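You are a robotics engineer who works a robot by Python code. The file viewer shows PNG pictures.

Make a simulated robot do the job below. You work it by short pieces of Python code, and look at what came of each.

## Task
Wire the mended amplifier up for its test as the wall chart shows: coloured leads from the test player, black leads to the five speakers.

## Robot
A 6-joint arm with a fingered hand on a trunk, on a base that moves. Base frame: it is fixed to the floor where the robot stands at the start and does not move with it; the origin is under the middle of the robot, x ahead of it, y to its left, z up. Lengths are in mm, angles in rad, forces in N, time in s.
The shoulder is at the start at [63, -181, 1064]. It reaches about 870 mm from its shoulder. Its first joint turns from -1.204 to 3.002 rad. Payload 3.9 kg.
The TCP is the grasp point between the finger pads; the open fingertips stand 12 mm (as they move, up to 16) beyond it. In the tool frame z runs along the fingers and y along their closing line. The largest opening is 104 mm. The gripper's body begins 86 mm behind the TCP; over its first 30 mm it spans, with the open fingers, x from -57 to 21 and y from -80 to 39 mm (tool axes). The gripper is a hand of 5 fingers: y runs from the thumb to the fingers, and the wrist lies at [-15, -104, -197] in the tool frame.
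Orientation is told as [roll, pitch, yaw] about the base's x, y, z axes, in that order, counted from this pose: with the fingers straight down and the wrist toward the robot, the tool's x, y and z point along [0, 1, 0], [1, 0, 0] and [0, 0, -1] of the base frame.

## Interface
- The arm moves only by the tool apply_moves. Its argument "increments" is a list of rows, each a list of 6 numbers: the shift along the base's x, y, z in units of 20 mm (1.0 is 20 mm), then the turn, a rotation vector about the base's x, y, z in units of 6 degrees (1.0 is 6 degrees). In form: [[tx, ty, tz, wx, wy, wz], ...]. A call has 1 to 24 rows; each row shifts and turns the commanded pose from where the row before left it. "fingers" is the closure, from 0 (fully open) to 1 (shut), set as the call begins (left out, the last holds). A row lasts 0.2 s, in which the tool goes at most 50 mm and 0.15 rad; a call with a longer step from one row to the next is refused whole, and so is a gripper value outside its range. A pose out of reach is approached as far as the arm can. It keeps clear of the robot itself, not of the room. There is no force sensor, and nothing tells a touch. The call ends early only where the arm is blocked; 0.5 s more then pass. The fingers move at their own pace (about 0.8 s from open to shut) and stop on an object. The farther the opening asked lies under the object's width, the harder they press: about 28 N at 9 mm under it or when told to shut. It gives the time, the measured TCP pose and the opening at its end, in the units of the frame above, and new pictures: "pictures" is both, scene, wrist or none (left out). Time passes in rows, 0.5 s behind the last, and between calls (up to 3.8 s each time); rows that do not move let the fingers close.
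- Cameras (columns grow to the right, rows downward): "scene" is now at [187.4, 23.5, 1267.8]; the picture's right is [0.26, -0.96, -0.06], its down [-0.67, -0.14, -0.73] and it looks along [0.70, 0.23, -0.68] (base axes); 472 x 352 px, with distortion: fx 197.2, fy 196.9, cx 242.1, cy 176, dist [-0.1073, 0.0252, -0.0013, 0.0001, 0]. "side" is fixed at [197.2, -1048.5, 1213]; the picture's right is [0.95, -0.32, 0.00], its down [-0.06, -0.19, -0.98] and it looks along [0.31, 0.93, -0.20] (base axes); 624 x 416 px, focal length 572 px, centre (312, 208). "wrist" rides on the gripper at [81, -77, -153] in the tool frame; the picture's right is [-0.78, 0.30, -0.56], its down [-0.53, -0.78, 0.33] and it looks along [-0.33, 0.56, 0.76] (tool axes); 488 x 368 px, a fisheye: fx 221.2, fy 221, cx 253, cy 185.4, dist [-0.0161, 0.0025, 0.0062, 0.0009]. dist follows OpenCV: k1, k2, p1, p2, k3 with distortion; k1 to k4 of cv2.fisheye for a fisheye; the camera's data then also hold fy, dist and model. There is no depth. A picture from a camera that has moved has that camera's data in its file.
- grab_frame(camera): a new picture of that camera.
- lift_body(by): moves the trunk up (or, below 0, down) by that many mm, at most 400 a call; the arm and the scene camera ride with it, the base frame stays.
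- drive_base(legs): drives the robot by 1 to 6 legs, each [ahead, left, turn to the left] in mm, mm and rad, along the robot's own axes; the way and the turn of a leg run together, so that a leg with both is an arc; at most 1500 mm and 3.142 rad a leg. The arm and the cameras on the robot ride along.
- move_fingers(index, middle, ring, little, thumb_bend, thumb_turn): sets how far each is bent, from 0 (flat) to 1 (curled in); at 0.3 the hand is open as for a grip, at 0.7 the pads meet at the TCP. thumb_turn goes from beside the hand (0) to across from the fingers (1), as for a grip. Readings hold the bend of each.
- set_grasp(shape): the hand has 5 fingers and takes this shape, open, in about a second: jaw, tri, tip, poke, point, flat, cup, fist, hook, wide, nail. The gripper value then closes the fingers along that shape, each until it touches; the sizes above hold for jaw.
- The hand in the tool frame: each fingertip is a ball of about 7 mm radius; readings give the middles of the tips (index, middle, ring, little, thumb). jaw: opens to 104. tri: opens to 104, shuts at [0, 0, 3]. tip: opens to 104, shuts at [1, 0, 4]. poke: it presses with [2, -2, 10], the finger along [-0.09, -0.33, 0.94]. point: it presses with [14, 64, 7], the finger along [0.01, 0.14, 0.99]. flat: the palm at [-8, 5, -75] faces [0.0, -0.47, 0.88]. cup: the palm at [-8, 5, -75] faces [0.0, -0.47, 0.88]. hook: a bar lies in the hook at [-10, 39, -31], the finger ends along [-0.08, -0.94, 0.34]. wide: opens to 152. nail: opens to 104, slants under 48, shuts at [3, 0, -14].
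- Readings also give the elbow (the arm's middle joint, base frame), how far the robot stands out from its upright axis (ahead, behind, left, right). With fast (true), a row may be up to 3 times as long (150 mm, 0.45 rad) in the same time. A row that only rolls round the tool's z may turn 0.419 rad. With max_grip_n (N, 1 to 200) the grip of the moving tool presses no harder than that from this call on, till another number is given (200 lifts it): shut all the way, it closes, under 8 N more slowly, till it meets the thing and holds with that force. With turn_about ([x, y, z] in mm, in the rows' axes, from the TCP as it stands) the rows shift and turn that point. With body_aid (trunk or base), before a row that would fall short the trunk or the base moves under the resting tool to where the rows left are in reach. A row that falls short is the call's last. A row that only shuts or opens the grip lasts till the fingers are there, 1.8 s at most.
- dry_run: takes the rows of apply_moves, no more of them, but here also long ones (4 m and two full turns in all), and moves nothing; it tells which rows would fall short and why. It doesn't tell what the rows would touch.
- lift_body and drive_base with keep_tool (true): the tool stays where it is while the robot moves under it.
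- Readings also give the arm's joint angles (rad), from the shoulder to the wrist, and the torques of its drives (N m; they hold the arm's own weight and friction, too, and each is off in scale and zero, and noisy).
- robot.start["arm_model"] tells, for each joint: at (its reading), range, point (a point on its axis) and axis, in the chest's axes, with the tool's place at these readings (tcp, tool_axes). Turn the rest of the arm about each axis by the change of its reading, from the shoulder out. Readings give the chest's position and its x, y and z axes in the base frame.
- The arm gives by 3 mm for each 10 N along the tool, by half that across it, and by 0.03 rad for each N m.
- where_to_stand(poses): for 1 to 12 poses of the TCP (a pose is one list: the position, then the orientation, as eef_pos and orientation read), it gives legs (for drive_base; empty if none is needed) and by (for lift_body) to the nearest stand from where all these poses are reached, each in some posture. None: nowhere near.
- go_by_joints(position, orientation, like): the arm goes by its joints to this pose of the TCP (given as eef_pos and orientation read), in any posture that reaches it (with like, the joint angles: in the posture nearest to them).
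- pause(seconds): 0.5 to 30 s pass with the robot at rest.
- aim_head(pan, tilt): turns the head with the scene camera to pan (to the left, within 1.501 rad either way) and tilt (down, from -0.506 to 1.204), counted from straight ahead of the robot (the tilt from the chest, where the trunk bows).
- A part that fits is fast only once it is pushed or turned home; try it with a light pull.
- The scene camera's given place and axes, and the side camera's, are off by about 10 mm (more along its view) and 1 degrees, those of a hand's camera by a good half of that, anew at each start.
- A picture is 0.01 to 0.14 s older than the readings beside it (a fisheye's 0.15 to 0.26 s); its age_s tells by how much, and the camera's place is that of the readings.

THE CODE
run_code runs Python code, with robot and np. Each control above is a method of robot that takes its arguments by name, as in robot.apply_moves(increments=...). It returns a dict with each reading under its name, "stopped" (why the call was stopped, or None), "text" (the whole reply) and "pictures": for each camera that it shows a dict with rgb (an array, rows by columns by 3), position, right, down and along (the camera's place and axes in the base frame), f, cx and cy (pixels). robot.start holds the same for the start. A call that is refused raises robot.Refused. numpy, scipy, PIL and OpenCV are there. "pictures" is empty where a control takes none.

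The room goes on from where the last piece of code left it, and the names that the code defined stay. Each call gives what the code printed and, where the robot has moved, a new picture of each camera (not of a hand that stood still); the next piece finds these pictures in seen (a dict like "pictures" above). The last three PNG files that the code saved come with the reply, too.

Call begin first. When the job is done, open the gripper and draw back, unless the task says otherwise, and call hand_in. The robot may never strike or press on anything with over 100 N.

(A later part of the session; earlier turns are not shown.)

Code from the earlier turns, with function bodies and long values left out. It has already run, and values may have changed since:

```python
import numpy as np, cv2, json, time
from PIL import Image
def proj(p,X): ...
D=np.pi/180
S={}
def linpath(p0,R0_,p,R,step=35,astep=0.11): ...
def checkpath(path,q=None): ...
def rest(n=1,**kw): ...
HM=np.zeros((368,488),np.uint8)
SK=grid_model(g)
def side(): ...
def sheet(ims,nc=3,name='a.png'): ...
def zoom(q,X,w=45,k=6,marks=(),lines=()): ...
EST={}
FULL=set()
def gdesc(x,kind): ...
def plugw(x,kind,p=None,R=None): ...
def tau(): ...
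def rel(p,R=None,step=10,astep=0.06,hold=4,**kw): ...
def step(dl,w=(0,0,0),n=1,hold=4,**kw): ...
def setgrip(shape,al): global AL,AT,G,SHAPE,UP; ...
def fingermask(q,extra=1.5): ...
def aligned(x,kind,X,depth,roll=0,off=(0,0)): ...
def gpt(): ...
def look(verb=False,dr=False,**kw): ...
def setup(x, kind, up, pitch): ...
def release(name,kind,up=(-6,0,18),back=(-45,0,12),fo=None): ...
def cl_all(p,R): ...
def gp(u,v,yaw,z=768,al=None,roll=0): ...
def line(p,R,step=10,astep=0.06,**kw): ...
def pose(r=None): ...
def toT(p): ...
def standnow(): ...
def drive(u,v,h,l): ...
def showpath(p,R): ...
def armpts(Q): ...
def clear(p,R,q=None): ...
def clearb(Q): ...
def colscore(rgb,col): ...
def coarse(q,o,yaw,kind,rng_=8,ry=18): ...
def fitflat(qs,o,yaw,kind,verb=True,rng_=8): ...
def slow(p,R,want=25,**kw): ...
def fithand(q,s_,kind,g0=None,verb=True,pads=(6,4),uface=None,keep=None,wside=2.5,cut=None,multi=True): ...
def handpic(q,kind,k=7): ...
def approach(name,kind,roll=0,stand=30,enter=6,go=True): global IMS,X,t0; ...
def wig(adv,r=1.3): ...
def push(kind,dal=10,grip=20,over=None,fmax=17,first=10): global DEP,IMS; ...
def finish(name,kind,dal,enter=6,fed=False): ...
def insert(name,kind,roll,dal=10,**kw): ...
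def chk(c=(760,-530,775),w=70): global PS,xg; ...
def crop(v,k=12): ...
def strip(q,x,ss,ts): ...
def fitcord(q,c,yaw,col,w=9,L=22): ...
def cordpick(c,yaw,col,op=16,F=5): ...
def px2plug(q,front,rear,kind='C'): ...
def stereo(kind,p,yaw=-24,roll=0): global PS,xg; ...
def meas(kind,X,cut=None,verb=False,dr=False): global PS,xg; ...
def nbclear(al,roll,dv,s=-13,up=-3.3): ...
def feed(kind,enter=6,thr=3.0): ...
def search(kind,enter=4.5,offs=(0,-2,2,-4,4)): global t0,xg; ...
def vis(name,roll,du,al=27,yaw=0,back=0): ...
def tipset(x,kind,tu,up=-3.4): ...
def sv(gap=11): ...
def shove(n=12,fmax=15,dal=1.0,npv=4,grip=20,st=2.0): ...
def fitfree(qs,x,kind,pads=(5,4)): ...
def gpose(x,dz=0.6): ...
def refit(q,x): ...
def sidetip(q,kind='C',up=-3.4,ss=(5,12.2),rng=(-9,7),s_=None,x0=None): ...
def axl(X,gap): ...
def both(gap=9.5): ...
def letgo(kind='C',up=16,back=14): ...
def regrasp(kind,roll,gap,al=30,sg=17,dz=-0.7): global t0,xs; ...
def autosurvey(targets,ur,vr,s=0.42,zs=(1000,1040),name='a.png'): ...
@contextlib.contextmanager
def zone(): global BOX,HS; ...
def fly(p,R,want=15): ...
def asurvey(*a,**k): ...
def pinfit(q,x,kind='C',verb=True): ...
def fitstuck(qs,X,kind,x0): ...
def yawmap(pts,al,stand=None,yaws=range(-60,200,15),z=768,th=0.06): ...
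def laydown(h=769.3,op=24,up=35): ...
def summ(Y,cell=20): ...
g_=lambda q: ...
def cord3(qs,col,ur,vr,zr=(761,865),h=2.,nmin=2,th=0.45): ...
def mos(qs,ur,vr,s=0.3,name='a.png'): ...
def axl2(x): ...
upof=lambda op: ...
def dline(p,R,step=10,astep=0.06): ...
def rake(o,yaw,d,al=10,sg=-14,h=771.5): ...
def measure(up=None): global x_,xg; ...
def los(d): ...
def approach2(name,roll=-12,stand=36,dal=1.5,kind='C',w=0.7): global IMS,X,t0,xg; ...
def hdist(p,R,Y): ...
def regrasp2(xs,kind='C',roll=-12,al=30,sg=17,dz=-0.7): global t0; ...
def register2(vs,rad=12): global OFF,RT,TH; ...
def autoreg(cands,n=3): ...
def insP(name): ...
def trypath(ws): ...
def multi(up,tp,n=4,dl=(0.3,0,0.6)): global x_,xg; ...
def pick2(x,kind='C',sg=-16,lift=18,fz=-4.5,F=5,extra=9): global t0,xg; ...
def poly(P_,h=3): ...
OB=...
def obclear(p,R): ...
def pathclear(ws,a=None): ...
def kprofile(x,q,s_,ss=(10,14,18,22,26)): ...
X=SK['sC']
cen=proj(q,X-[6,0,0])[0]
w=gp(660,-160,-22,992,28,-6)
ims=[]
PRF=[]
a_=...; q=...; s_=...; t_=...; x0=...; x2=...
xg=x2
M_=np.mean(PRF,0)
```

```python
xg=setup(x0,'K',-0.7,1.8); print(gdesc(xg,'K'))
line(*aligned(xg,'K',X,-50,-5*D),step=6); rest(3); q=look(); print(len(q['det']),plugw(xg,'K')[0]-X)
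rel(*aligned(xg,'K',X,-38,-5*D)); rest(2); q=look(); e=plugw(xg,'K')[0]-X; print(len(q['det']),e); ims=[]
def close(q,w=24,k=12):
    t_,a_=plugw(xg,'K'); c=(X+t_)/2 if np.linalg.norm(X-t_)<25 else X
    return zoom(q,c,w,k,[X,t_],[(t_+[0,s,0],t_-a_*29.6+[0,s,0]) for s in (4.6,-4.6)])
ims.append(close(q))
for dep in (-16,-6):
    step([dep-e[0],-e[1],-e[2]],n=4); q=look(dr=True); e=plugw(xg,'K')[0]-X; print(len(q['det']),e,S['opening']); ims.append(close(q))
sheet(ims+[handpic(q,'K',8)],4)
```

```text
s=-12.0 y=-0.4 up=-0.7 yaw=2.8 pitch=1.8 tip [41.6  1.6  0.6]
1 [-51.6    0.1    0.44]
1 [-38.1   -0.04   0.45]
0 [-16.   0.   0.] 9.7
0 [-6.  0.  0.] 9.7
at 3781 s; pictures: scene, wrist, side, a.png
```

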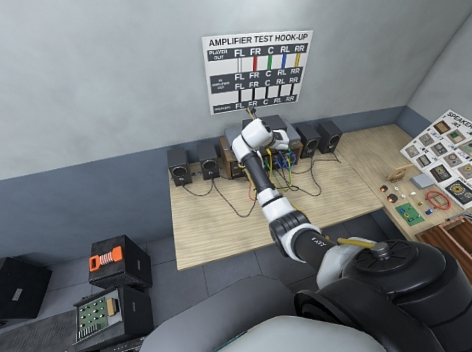

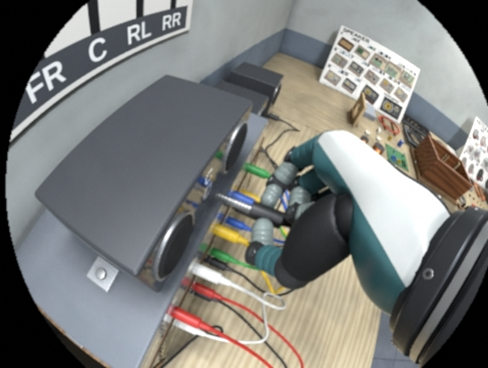

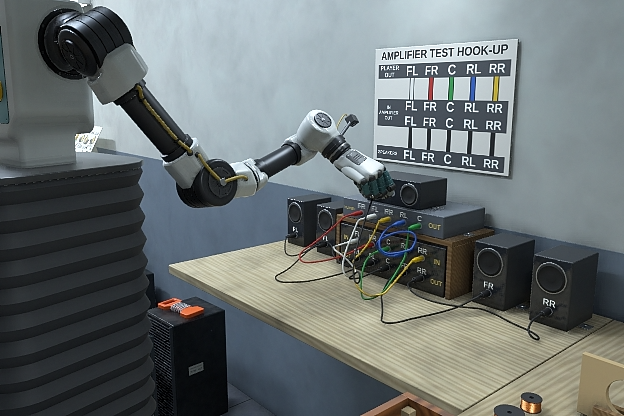

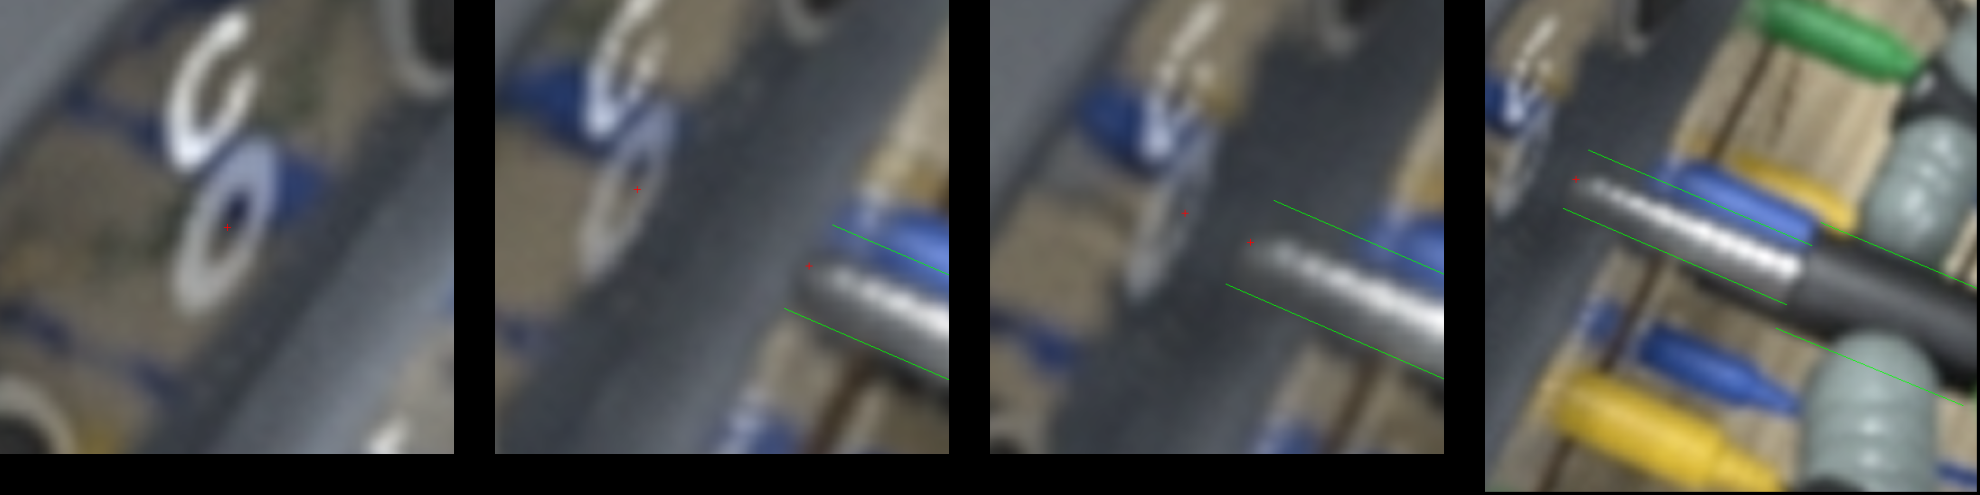

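```python
step([2.5,0,0]); t0=tau(); IMS=[]; ok=feed('K',11,thr=3.2); q=look(dr=True); print(ok,S['opening'])
sheet([close(q,30,10),zoom(side(),X-[20,0,0],20,14,[X])],2,'b.png')
```

```text
feed -0.5:[-0.8  0.7  0.3] 1.1:[-0.5  0.3  0.2] 2.7:[-0.2  0.2  0.3] 4.3:[-0.1 -0.4  0.3] 5.9:[-0.3  0.2  0.6] 7.5:[ 0.1 -0.4  0.5] 9.1:[ 0.1 -0.   0.1] 10.7:[1.2 1.  0.8]
True 8.9
at 3791 s; pictures: scene, wrist, side, a.png, b.png
```

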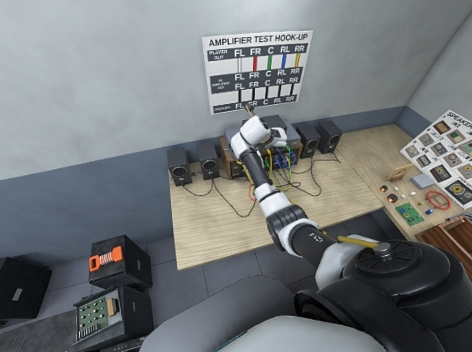

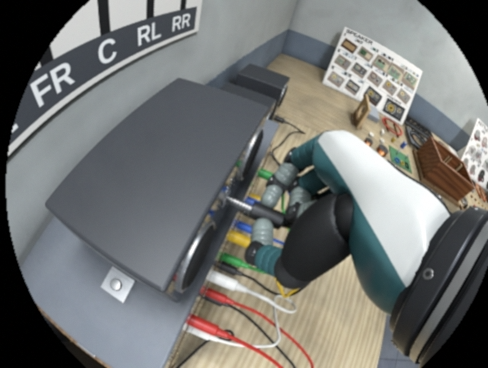

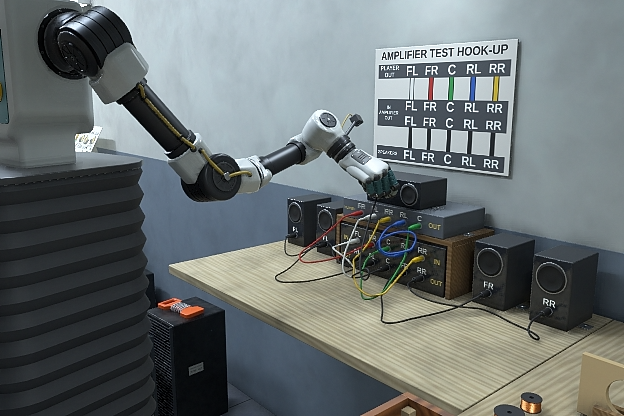

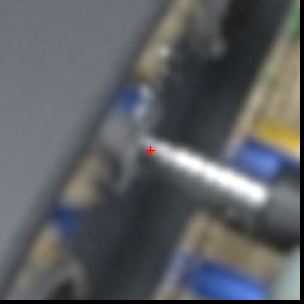

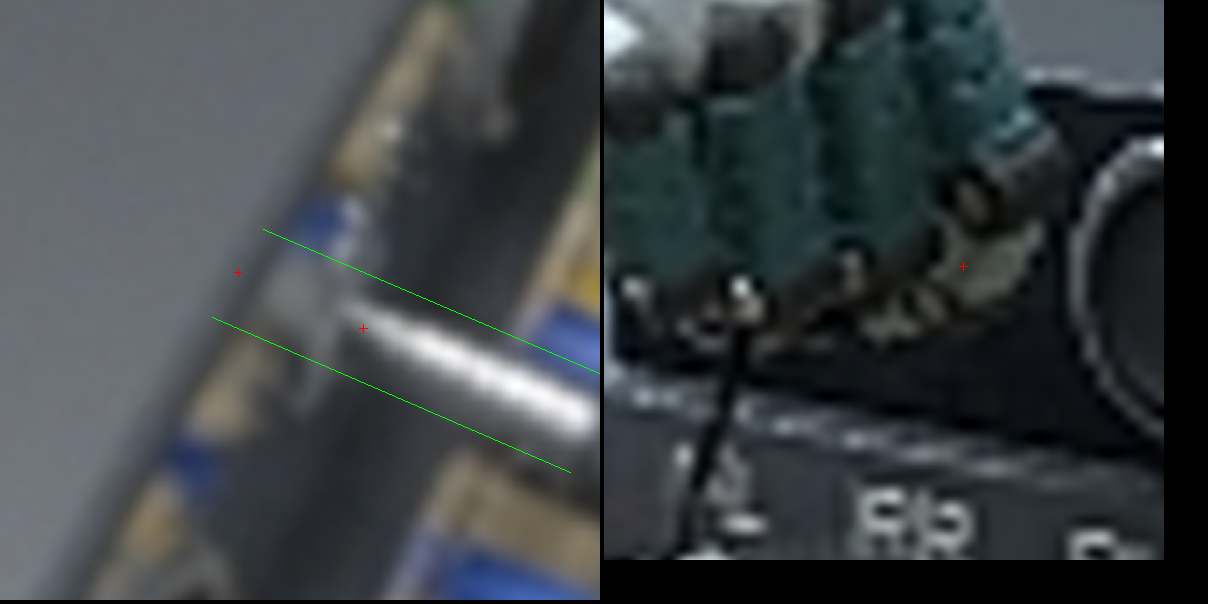

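```python
F=push('K',dal=8,fmax=14); print(DEP); q=look(); print(len(q['det']),gpt()-X,cl_all(*pose())[[0,15,16]])
sheet([zoom(q,X-[14,0,0],34,8,[X]),zoom(side(),np.array([720,-170,880]),70,4)],2,'b.png')
```

```text
13/12.9:2.3N 16/14.0:6.7N 19/17.2:4.5N 22/20.3:6.9N 25/20.8:9.0N 28/23.3:12.8N 31/27.2:11.3N 34/29.5:9.6N 37/33.7:9.8N 40/35.4:13.4N 43/34.5:17.6N [17.6 -2.2  0.9] 8.7
42.70033581725329
0 [-6.19 -0.85  2.37] [100.   4.  -0.]
at 3801 s; pictures: scene, wrist, side, c.png, b.png
```

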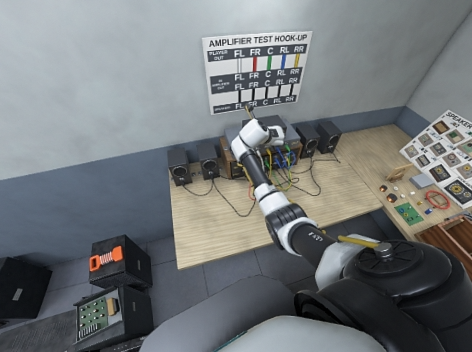

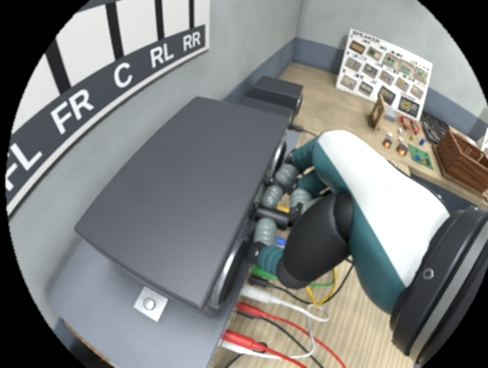

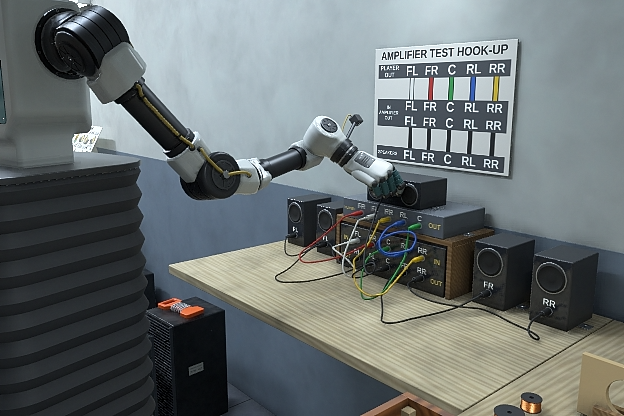

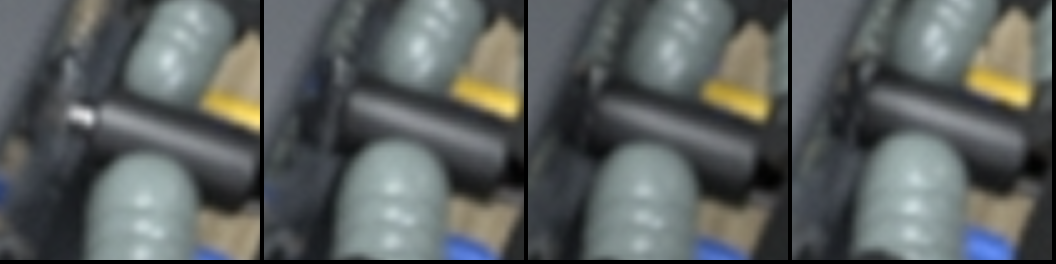

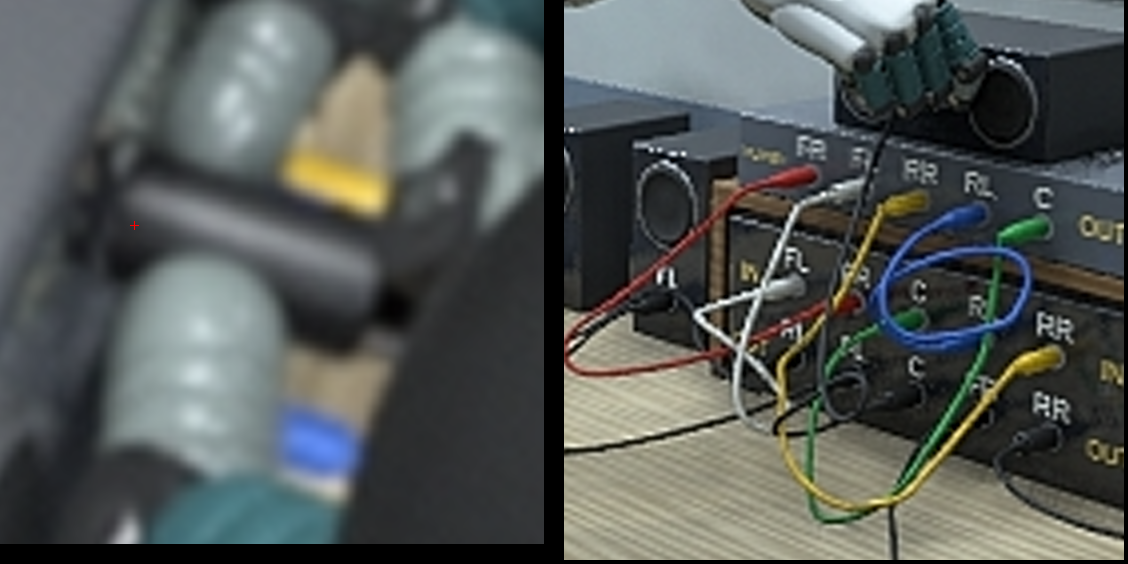

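```python
release('sC','K'); step([-50,0,8],n=3); q=look(); s_=side()
sheet([zoom(s_,np.array([740,-160,880]),75,6),zoom(q,np.array([780,-160,930]),110,4)],2,'a.png'); print(len(FULL),sorted(FULL))
```

```text
pull [-1.9 -0.1 -1.8]
sC gap by rear edge -2.75 rings 0
20 ['inC', 'inFL', 'inFR', 'inRL', 'inRR', 'outC', 'outFL', 'outFR', 'outRL', 'outRR', 'plC', 'plFL', 'plFR', 'plRL', 'plRR', 'sC', 'sFL', 'sFR', 'sRL', 'sRR']
at 3811 s; pictures: scene, wrist, side, b.png, a.png
```

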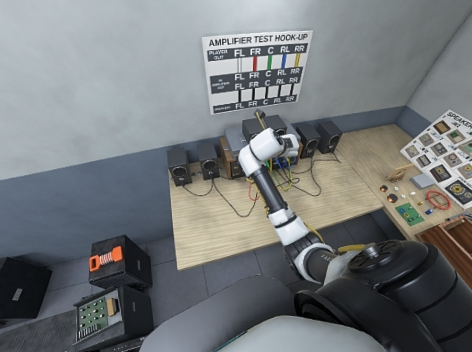

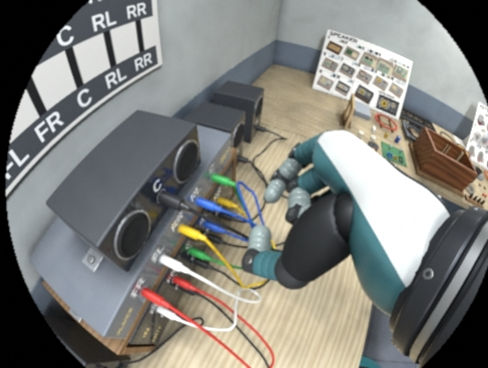

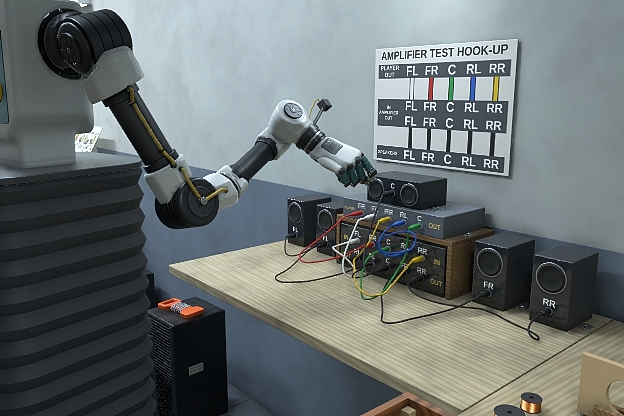

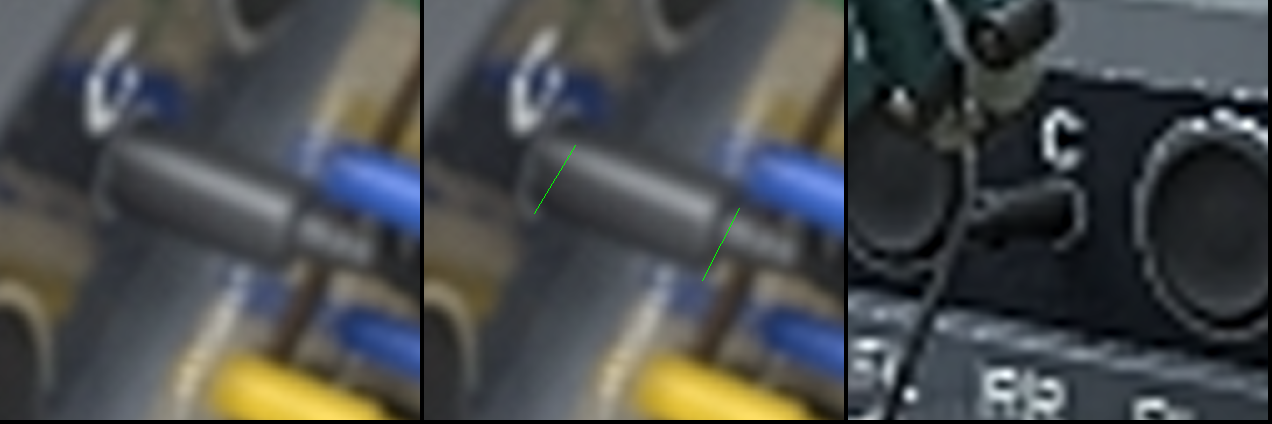

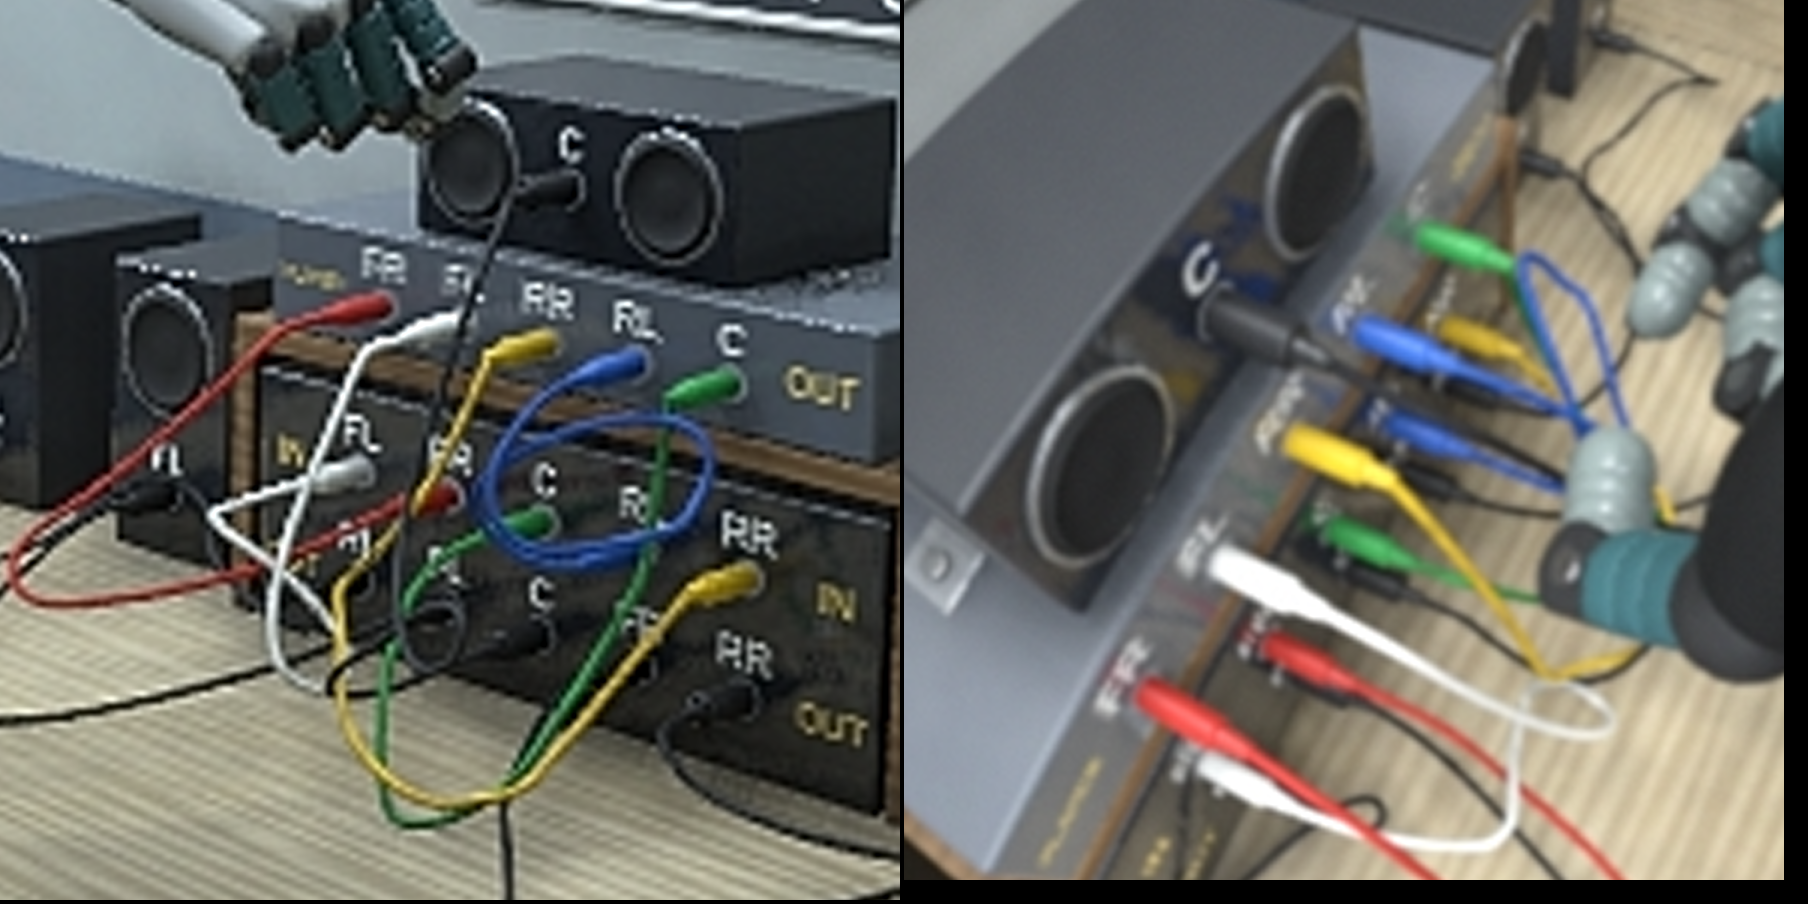

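```python
OB=np.vstack([OB,poly([[808,-157,976],[772,-157,976],[700,-185,840],[680,-205,820],[690,-200,850],[670,-150,800]])])
FV=[]
def visit(w,minc=25):
    c=pathclear([w]); ck=checkpath(linpath(*pose(),*w,12,0.07))
    if c[0]<minc or not ck['ok'] or ck['margin']<0.04 or ck['jump']>0.3 or ck['clear'][0]<20: print('skip',c,{k:v for k,v in ck.items() if k!='q'}); return False
    line(*w); rest(3); FV.append(look()); return True
setgrip('nail',27)
for a in ((670,-150,0,975,20,-5),(665,-280,10,935,15,-5),(670,-370,15,880,15,0),(700,-470,10,860,15,0),(700,-560,10,850,15,0)):
    print(a,visit(gp(*a)))
def plugsheet(qs,names,w=22,k=6,nc=5,name='a.png'):
    ims=[]
    for n in names:
        X_=SK[n]; kind='K' if n[0] in 'os' else 'C'; best=[]
        for q in qs:
            d=q['position']-X_; uv=proj(q,X_-[12,0,0])[0]; r=np.linalg.norm(d)
            if not(25<uv[0]<463 and 20<uv[1]<348) or np.hypot(uv[0]-253,uv[1]-185)>222 or fingermask(q,1.5)[int(uv[1]),int(uv[0])] or HM[int(uv[1]),int(uv[0])] or d[0]>-15: continue
            best.append((r/np.sqrt(1-(d[0]/r)**2)**2,q))
        best.sort(key=lambda t:t[0])
        for j in range(2):
            if j<len(best):
                q=best[j][1]; im=zoom(q,X_-[12,0,0],w,k).copy()
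            else: im=np.zeros((2*w*k,2*w*k,3),np.uint8)
            cv2.putText(im,n,(4,18),0,0.6,(255,0,255),2); ims.append(im)
    sheet(ims[0::2]+ims[1::2],len(names),name)
plugsheet(FV,['plFR','plFL','plRR','plRL','plC','sC'],w=24,k=6,name='a.png')
plugsheet(FV,['inFL','inFR','inC','inRL','inRR','sFR','sRR'],w=22,k=6,name='b.png')
plugsheet(FV,['outRL','outFL','outC','outFR','outRR'],w=22,k=7,name='c.png')
```

```text
(670, -150, 0, 975, 20, -5) True
(665, -280, 10, 935, 15, -5) True
(670, -370, 15, 880, 15, 0) True
(700, -470, 10, 860, 15, 0) True
skip (157.9, 0) {'ok': False, 'at': 0}
(700, -560, 10, 850, 15, 0) False
at 3826 s; pictures: scene, wrist, side, a.png, b.png, c.png
```

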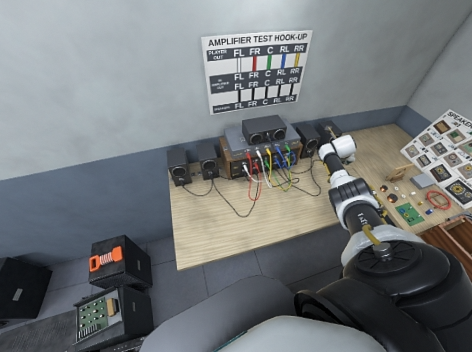

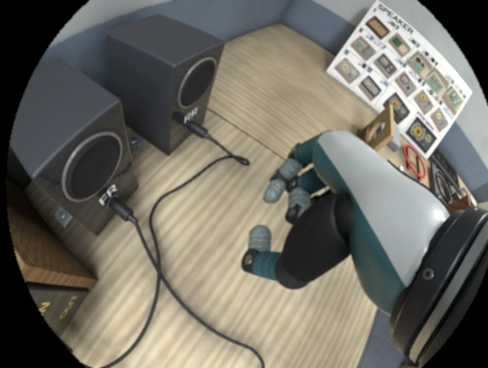

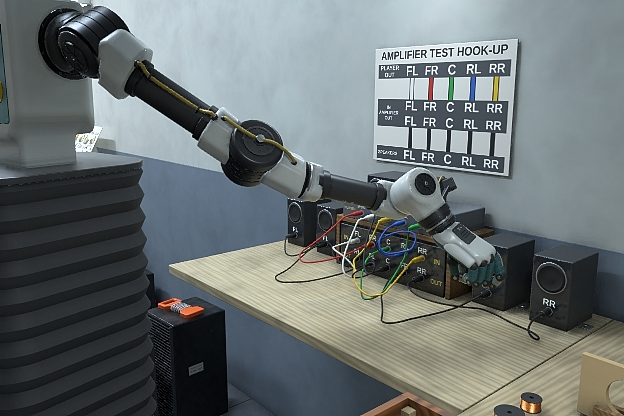

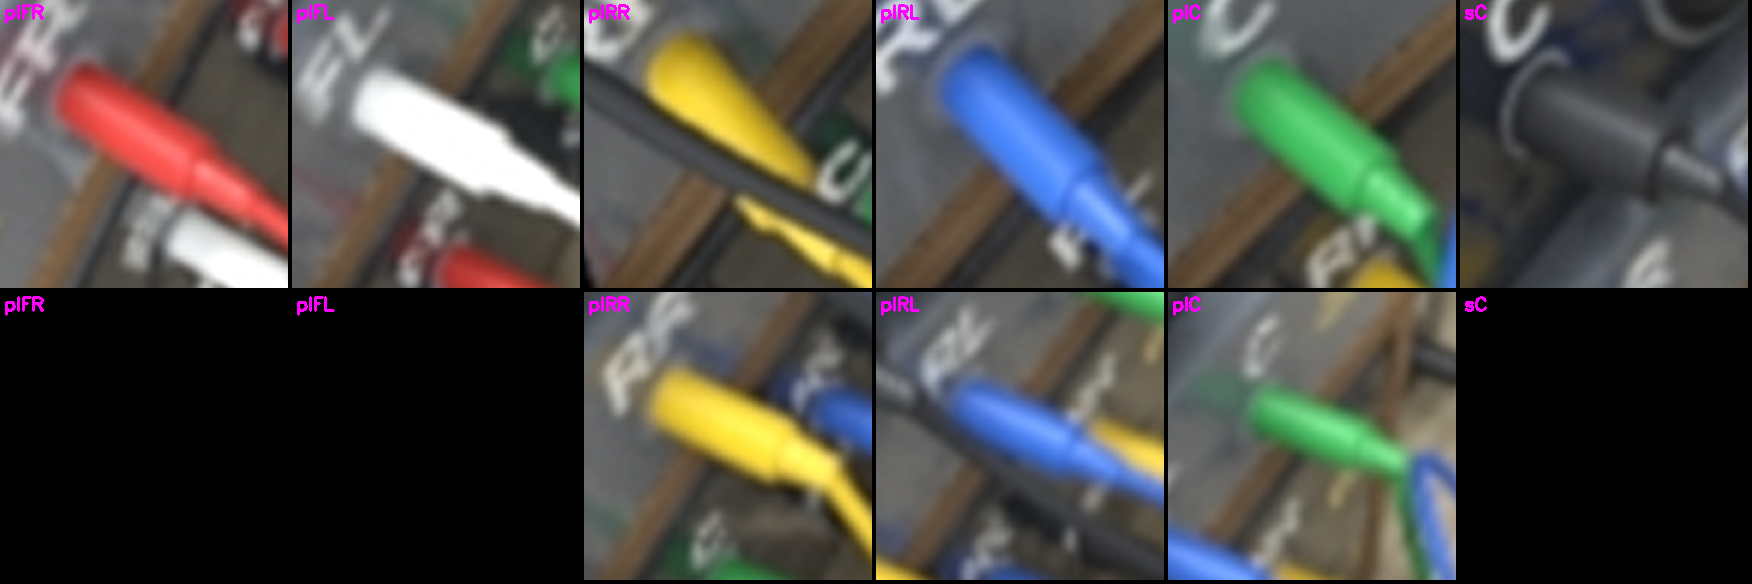

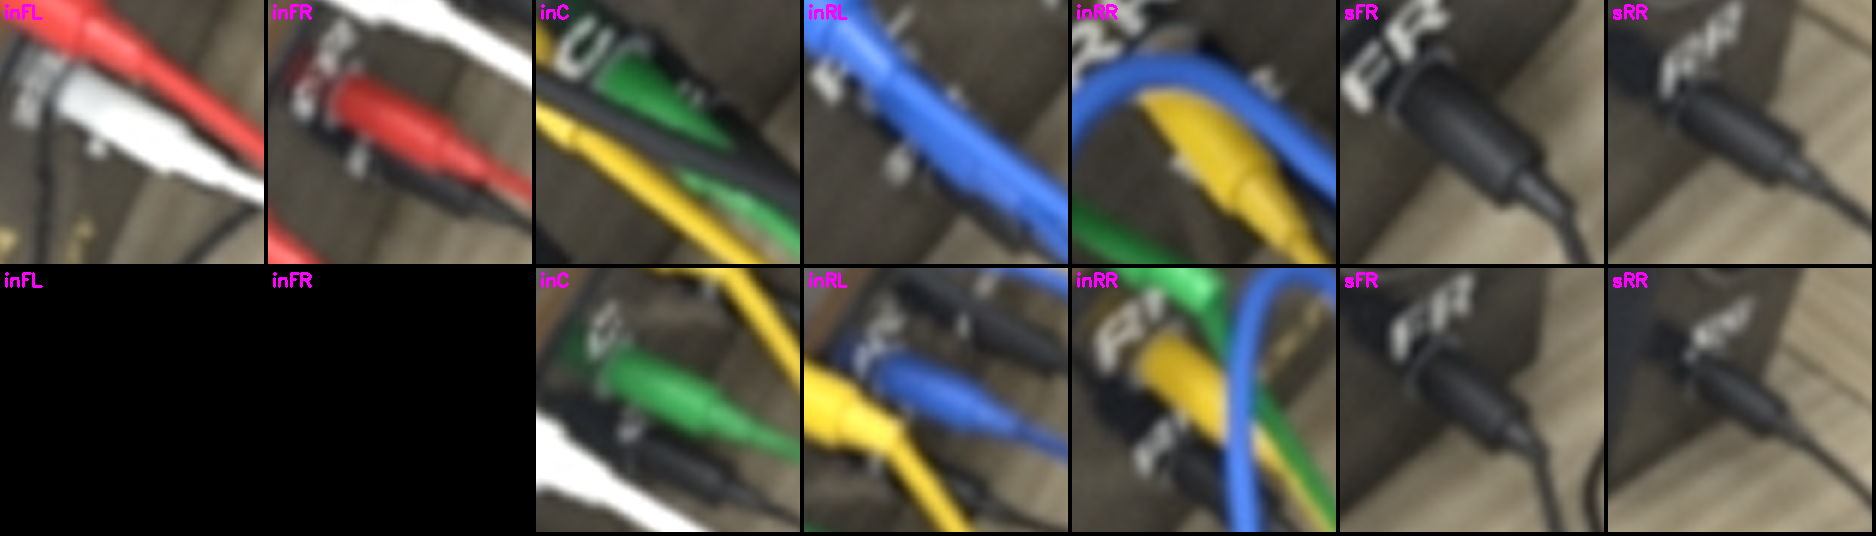

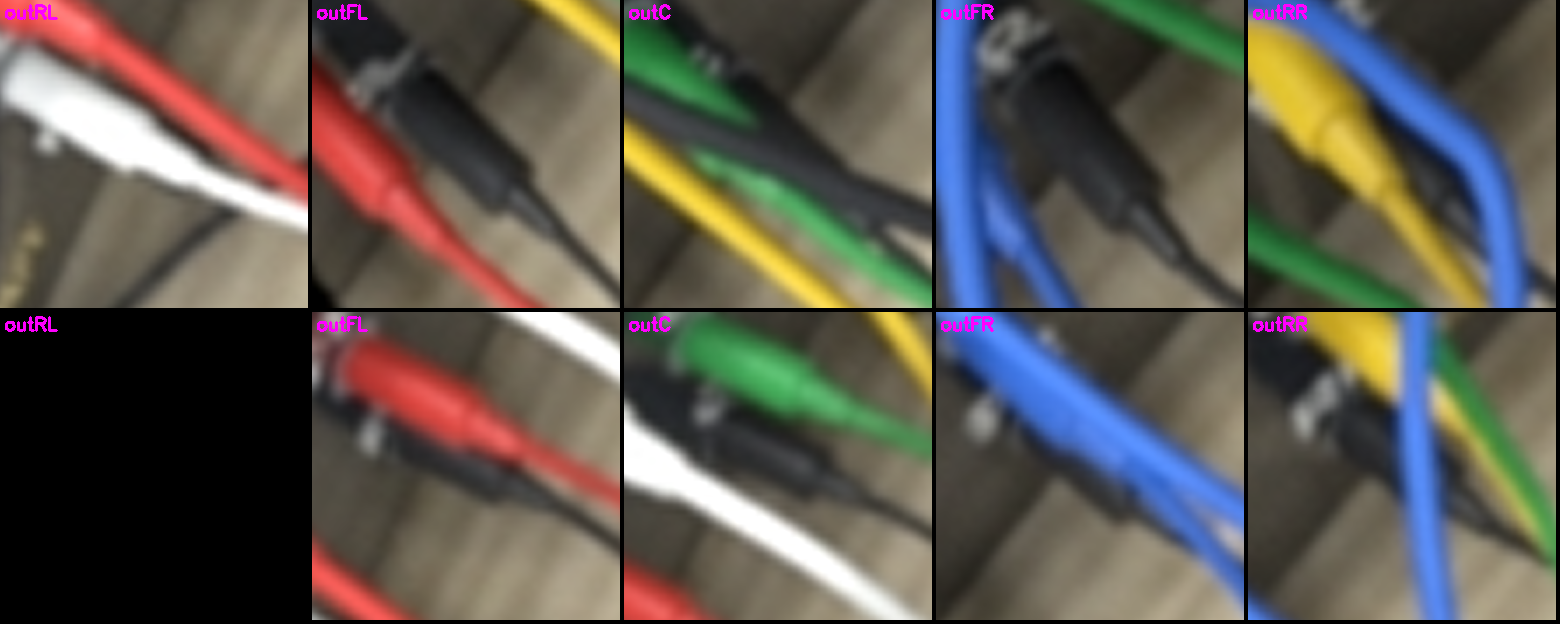

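```python
n0=len(FV)
for a in ((640,-400,20,900,20,-5),(600,-300,25,930,27,-5),(620,-180,20,965,27,-5),(660,-70,15,960,27,-5),(680,-10,30,935,20,0),(700,50,50,900,10,0),(710,100,60,870,10,0)):
    print(a,visit(gp(*a)))
plugsheet(FV[n0:],['outRL','outFL','outC','outFR','outRR'],w=22,k=7,name='a.png')
plugsheet(FV[n0:],['inFL','inFR','inRL','inRR','sFL','sRL'],w=22,k=6,name='b.png')
Image.fromarray(FV[-1]['rgb']).resize((976,736),Image.LANCZOS).save('c.png')
```

```text
(640, -400, 20, 900, 20, -5) True
skip (131.4, 16) {'ok': False, 'at': 8}
(600, -300, 25, 930, 27, -5) False
(620, -180, 20, 965, 27, -5) True
(660, -70, 15, 960, 27, -5) True
(680, -10, 30, 935, 20, 0) True
skip (44.8, 15) {'ok': True, 'clear': (54.9, 15), 'margin': 0.01, 'jump': 0.06}
(700, 50, 50, 900, 10, 0) False
skip (44.8, 15) {'ok': True, 'clear': (51.2, 15), 'margin': -0.04, 'jump': 0.04}
(710, 100, 60, 870, 10, 0) False
at 3844 s; pictures: scene, wrist, side, a.png, b.png, c.png
```

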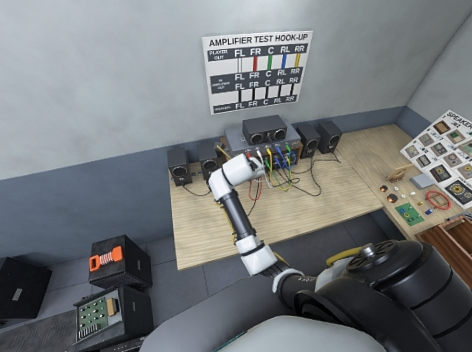

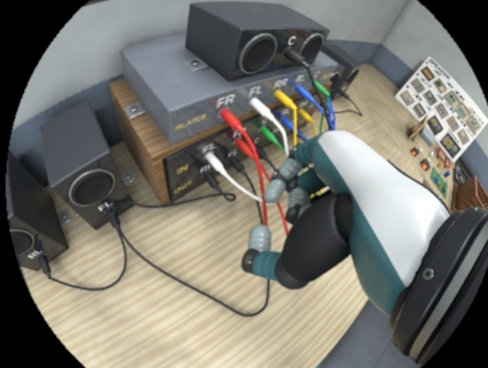

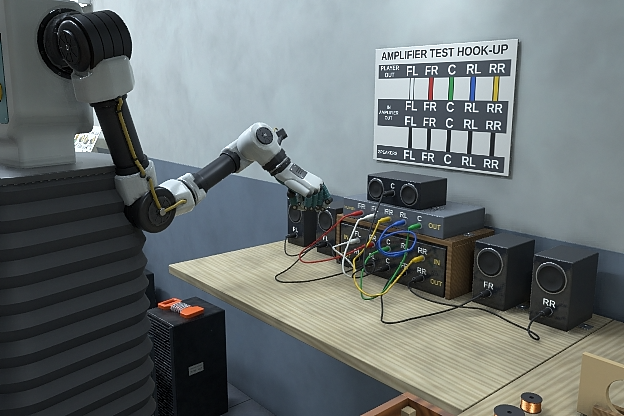

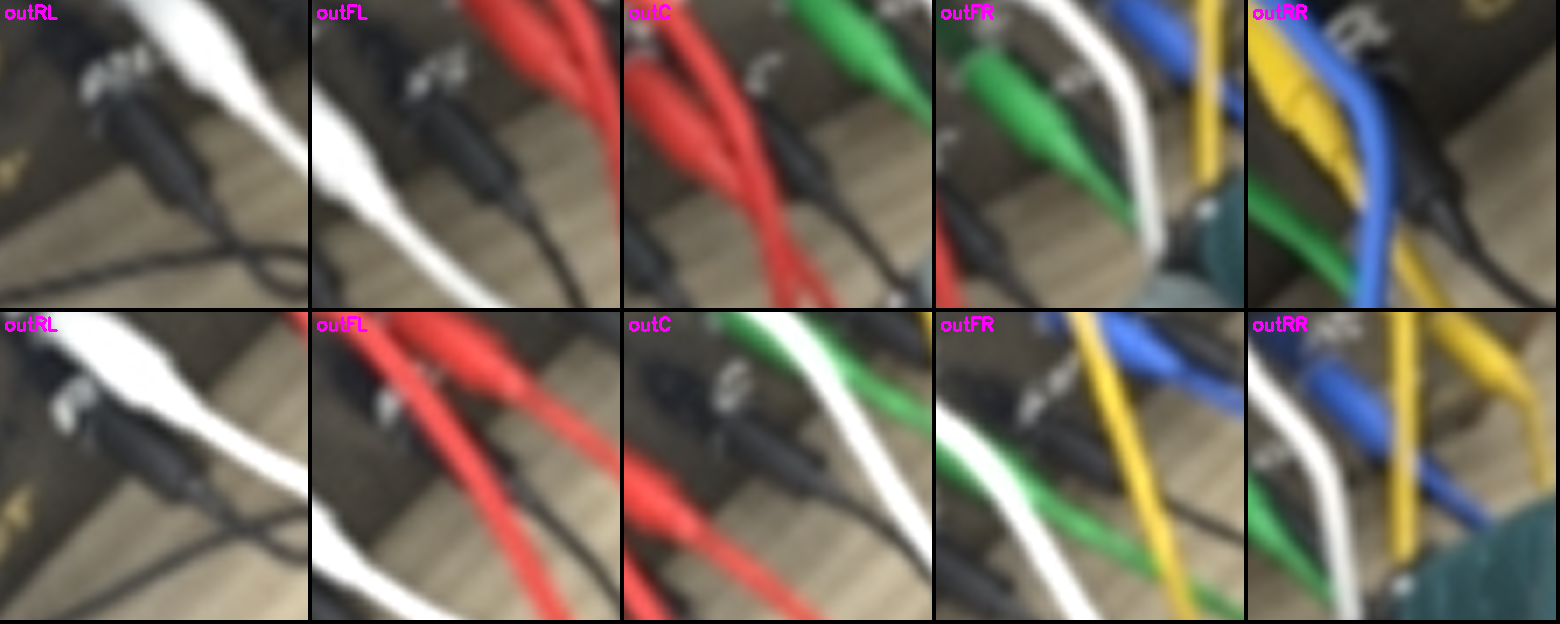

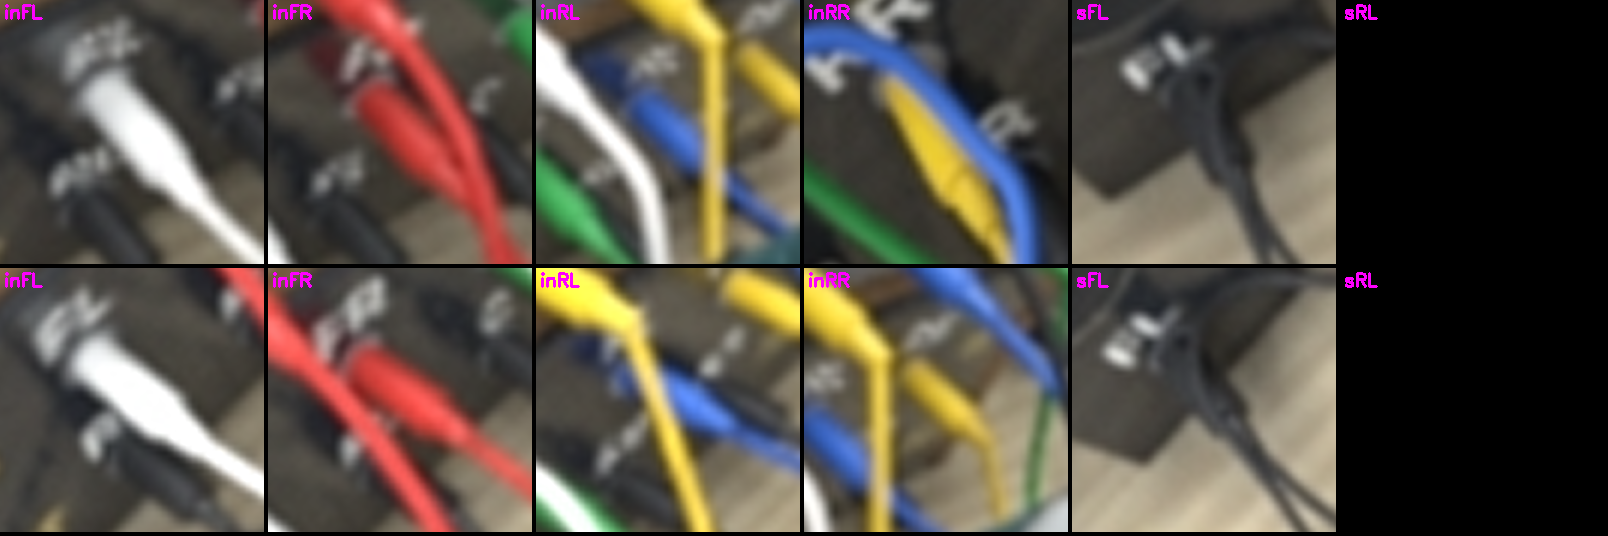

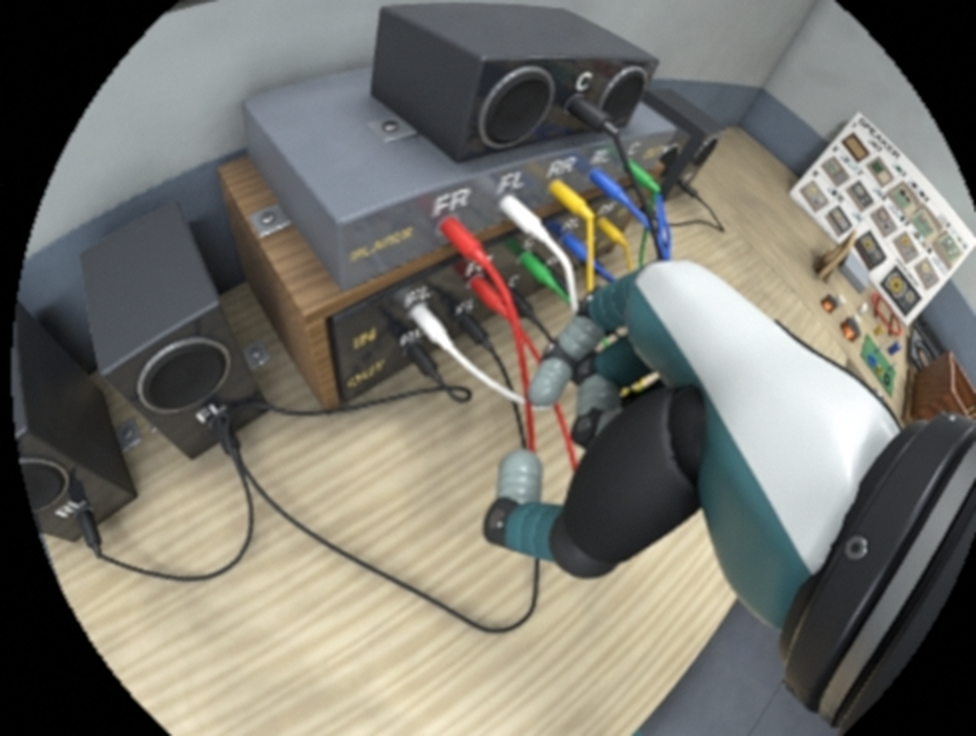

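```python
step([-25,0,10],n=2); st=standnow(); drive(st[0],st[1],st[2]/D+17,st[3]); EST['p'],EST['R']=pose(); print(gpt()); n0=len(FV)
for a in ((690,90,35,880,10,0),(705,110,50,840,5,0),(700,40,20,850,15,0)):
    print(a,visit(gp(*a)))
plugsheet(FV[n0:],['sFL','sRL','outRL'],w=30,k=7,name='b.png')
Image.fromarray(FV[-1]['rgb']).resize((976,736),Image.LANCZOS).save('c.png')
```

```text
(129.5, 166.8, 0.5111104461248717, 224.0) [686.08 156.34 929.4 ]
[683.97 154.82 943.89]
skip (79.0, 9) {'ok': True, 'clear': (74.8, 15), 'margin': 0.03, 'jump': 0.04}
(690, 90, 35, 880, 10, 0) False
skip (81.9, 24) {'ok': True, 'clear': (64.9, 15), 'margin': 0.03, 'jump': 0.04}
(705, 110, 50, 840, 5, 0) False
skip (25.7, 9) {'ok': True, 'clear': (72.5, 15), 'margin': 0.03, 'jump': 0.05}
(700, 40, 20, 850, 15, 0) False
at 3847 s; pictures: scene, wrist, side, b.png, c.png
```

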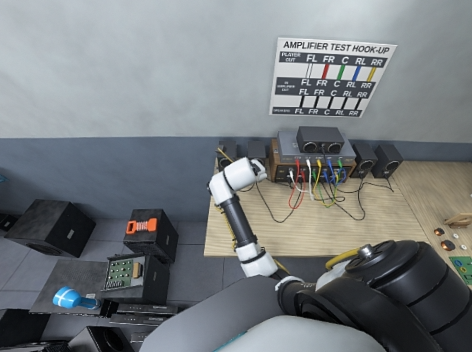

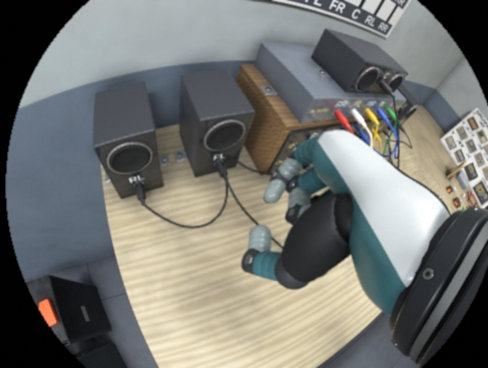

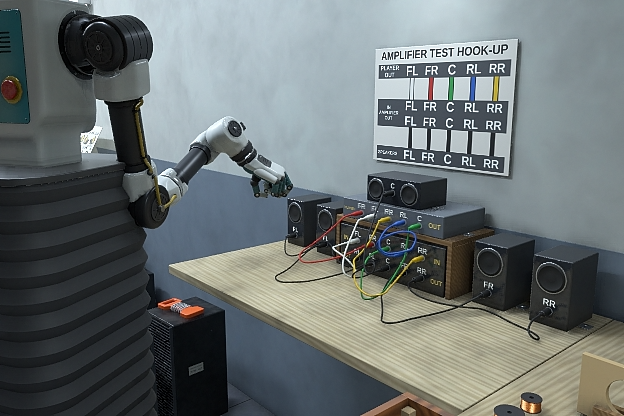

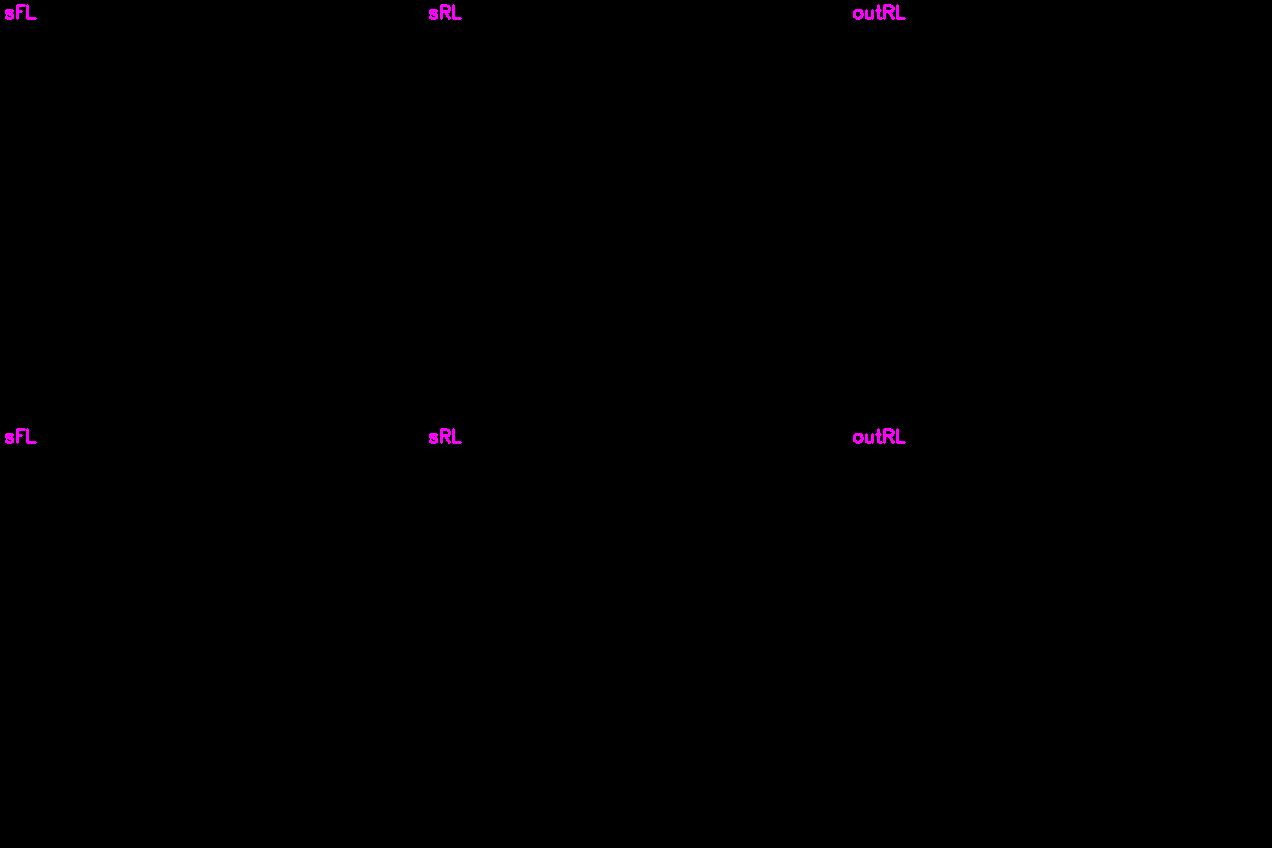

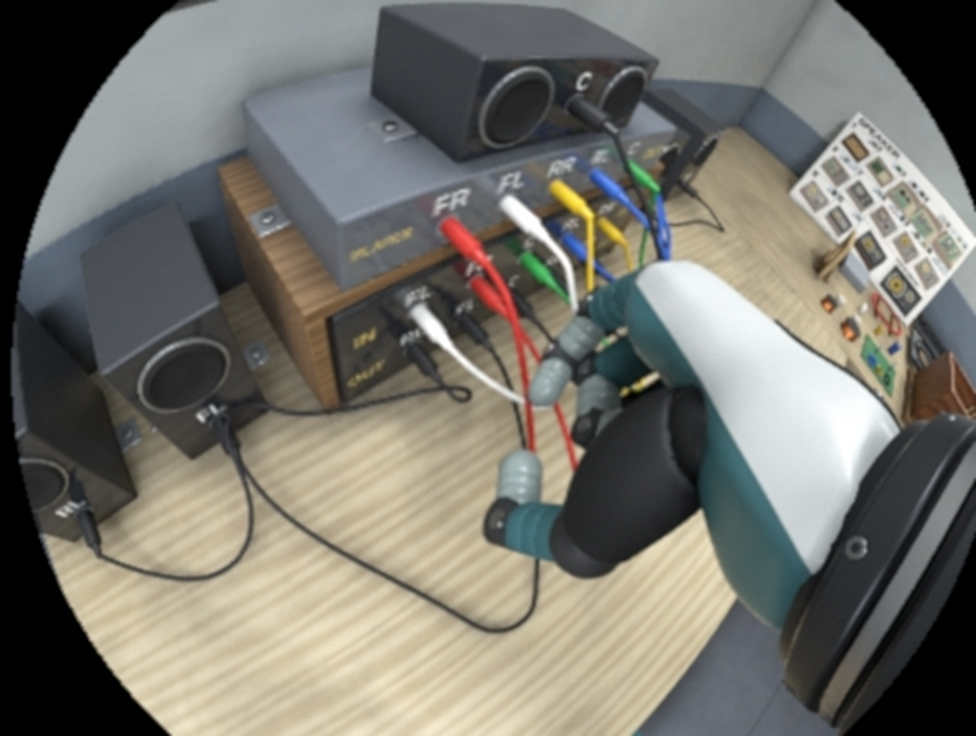

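```python
n0=len(FV)
for a in ((700,110,35,880,10,0),(715,110,45,845,5,0)):
    w=gp(*a); assert pathclear([w])[0]>40 and trypath([w]); line(*w); rest(3); FV.append(look())
plugsheet(FV[n0:],['sFL','sRL'],w=34,k=7,name='b.png')
Image.fromarray(FV[-1]['rgb']).resize((976,736),Image.LANCZOS).save('c.png')
```

```text
{'ok': True, 'clear': (73.7, 15), 'margin': 0.03, 'jump': 0.05} [ 0.24 -0.    1.55 -0.63 -1.55  1.47]
{'ok': True, 'clear': (57.8, 15), 'margin': 0.14, 'jump': 0.04} [ 0.26  0.03  1.43 -0.57 -1.43  1.33]
at 3852 s; pictures: scene, wrist, side, b.png, c.png
```

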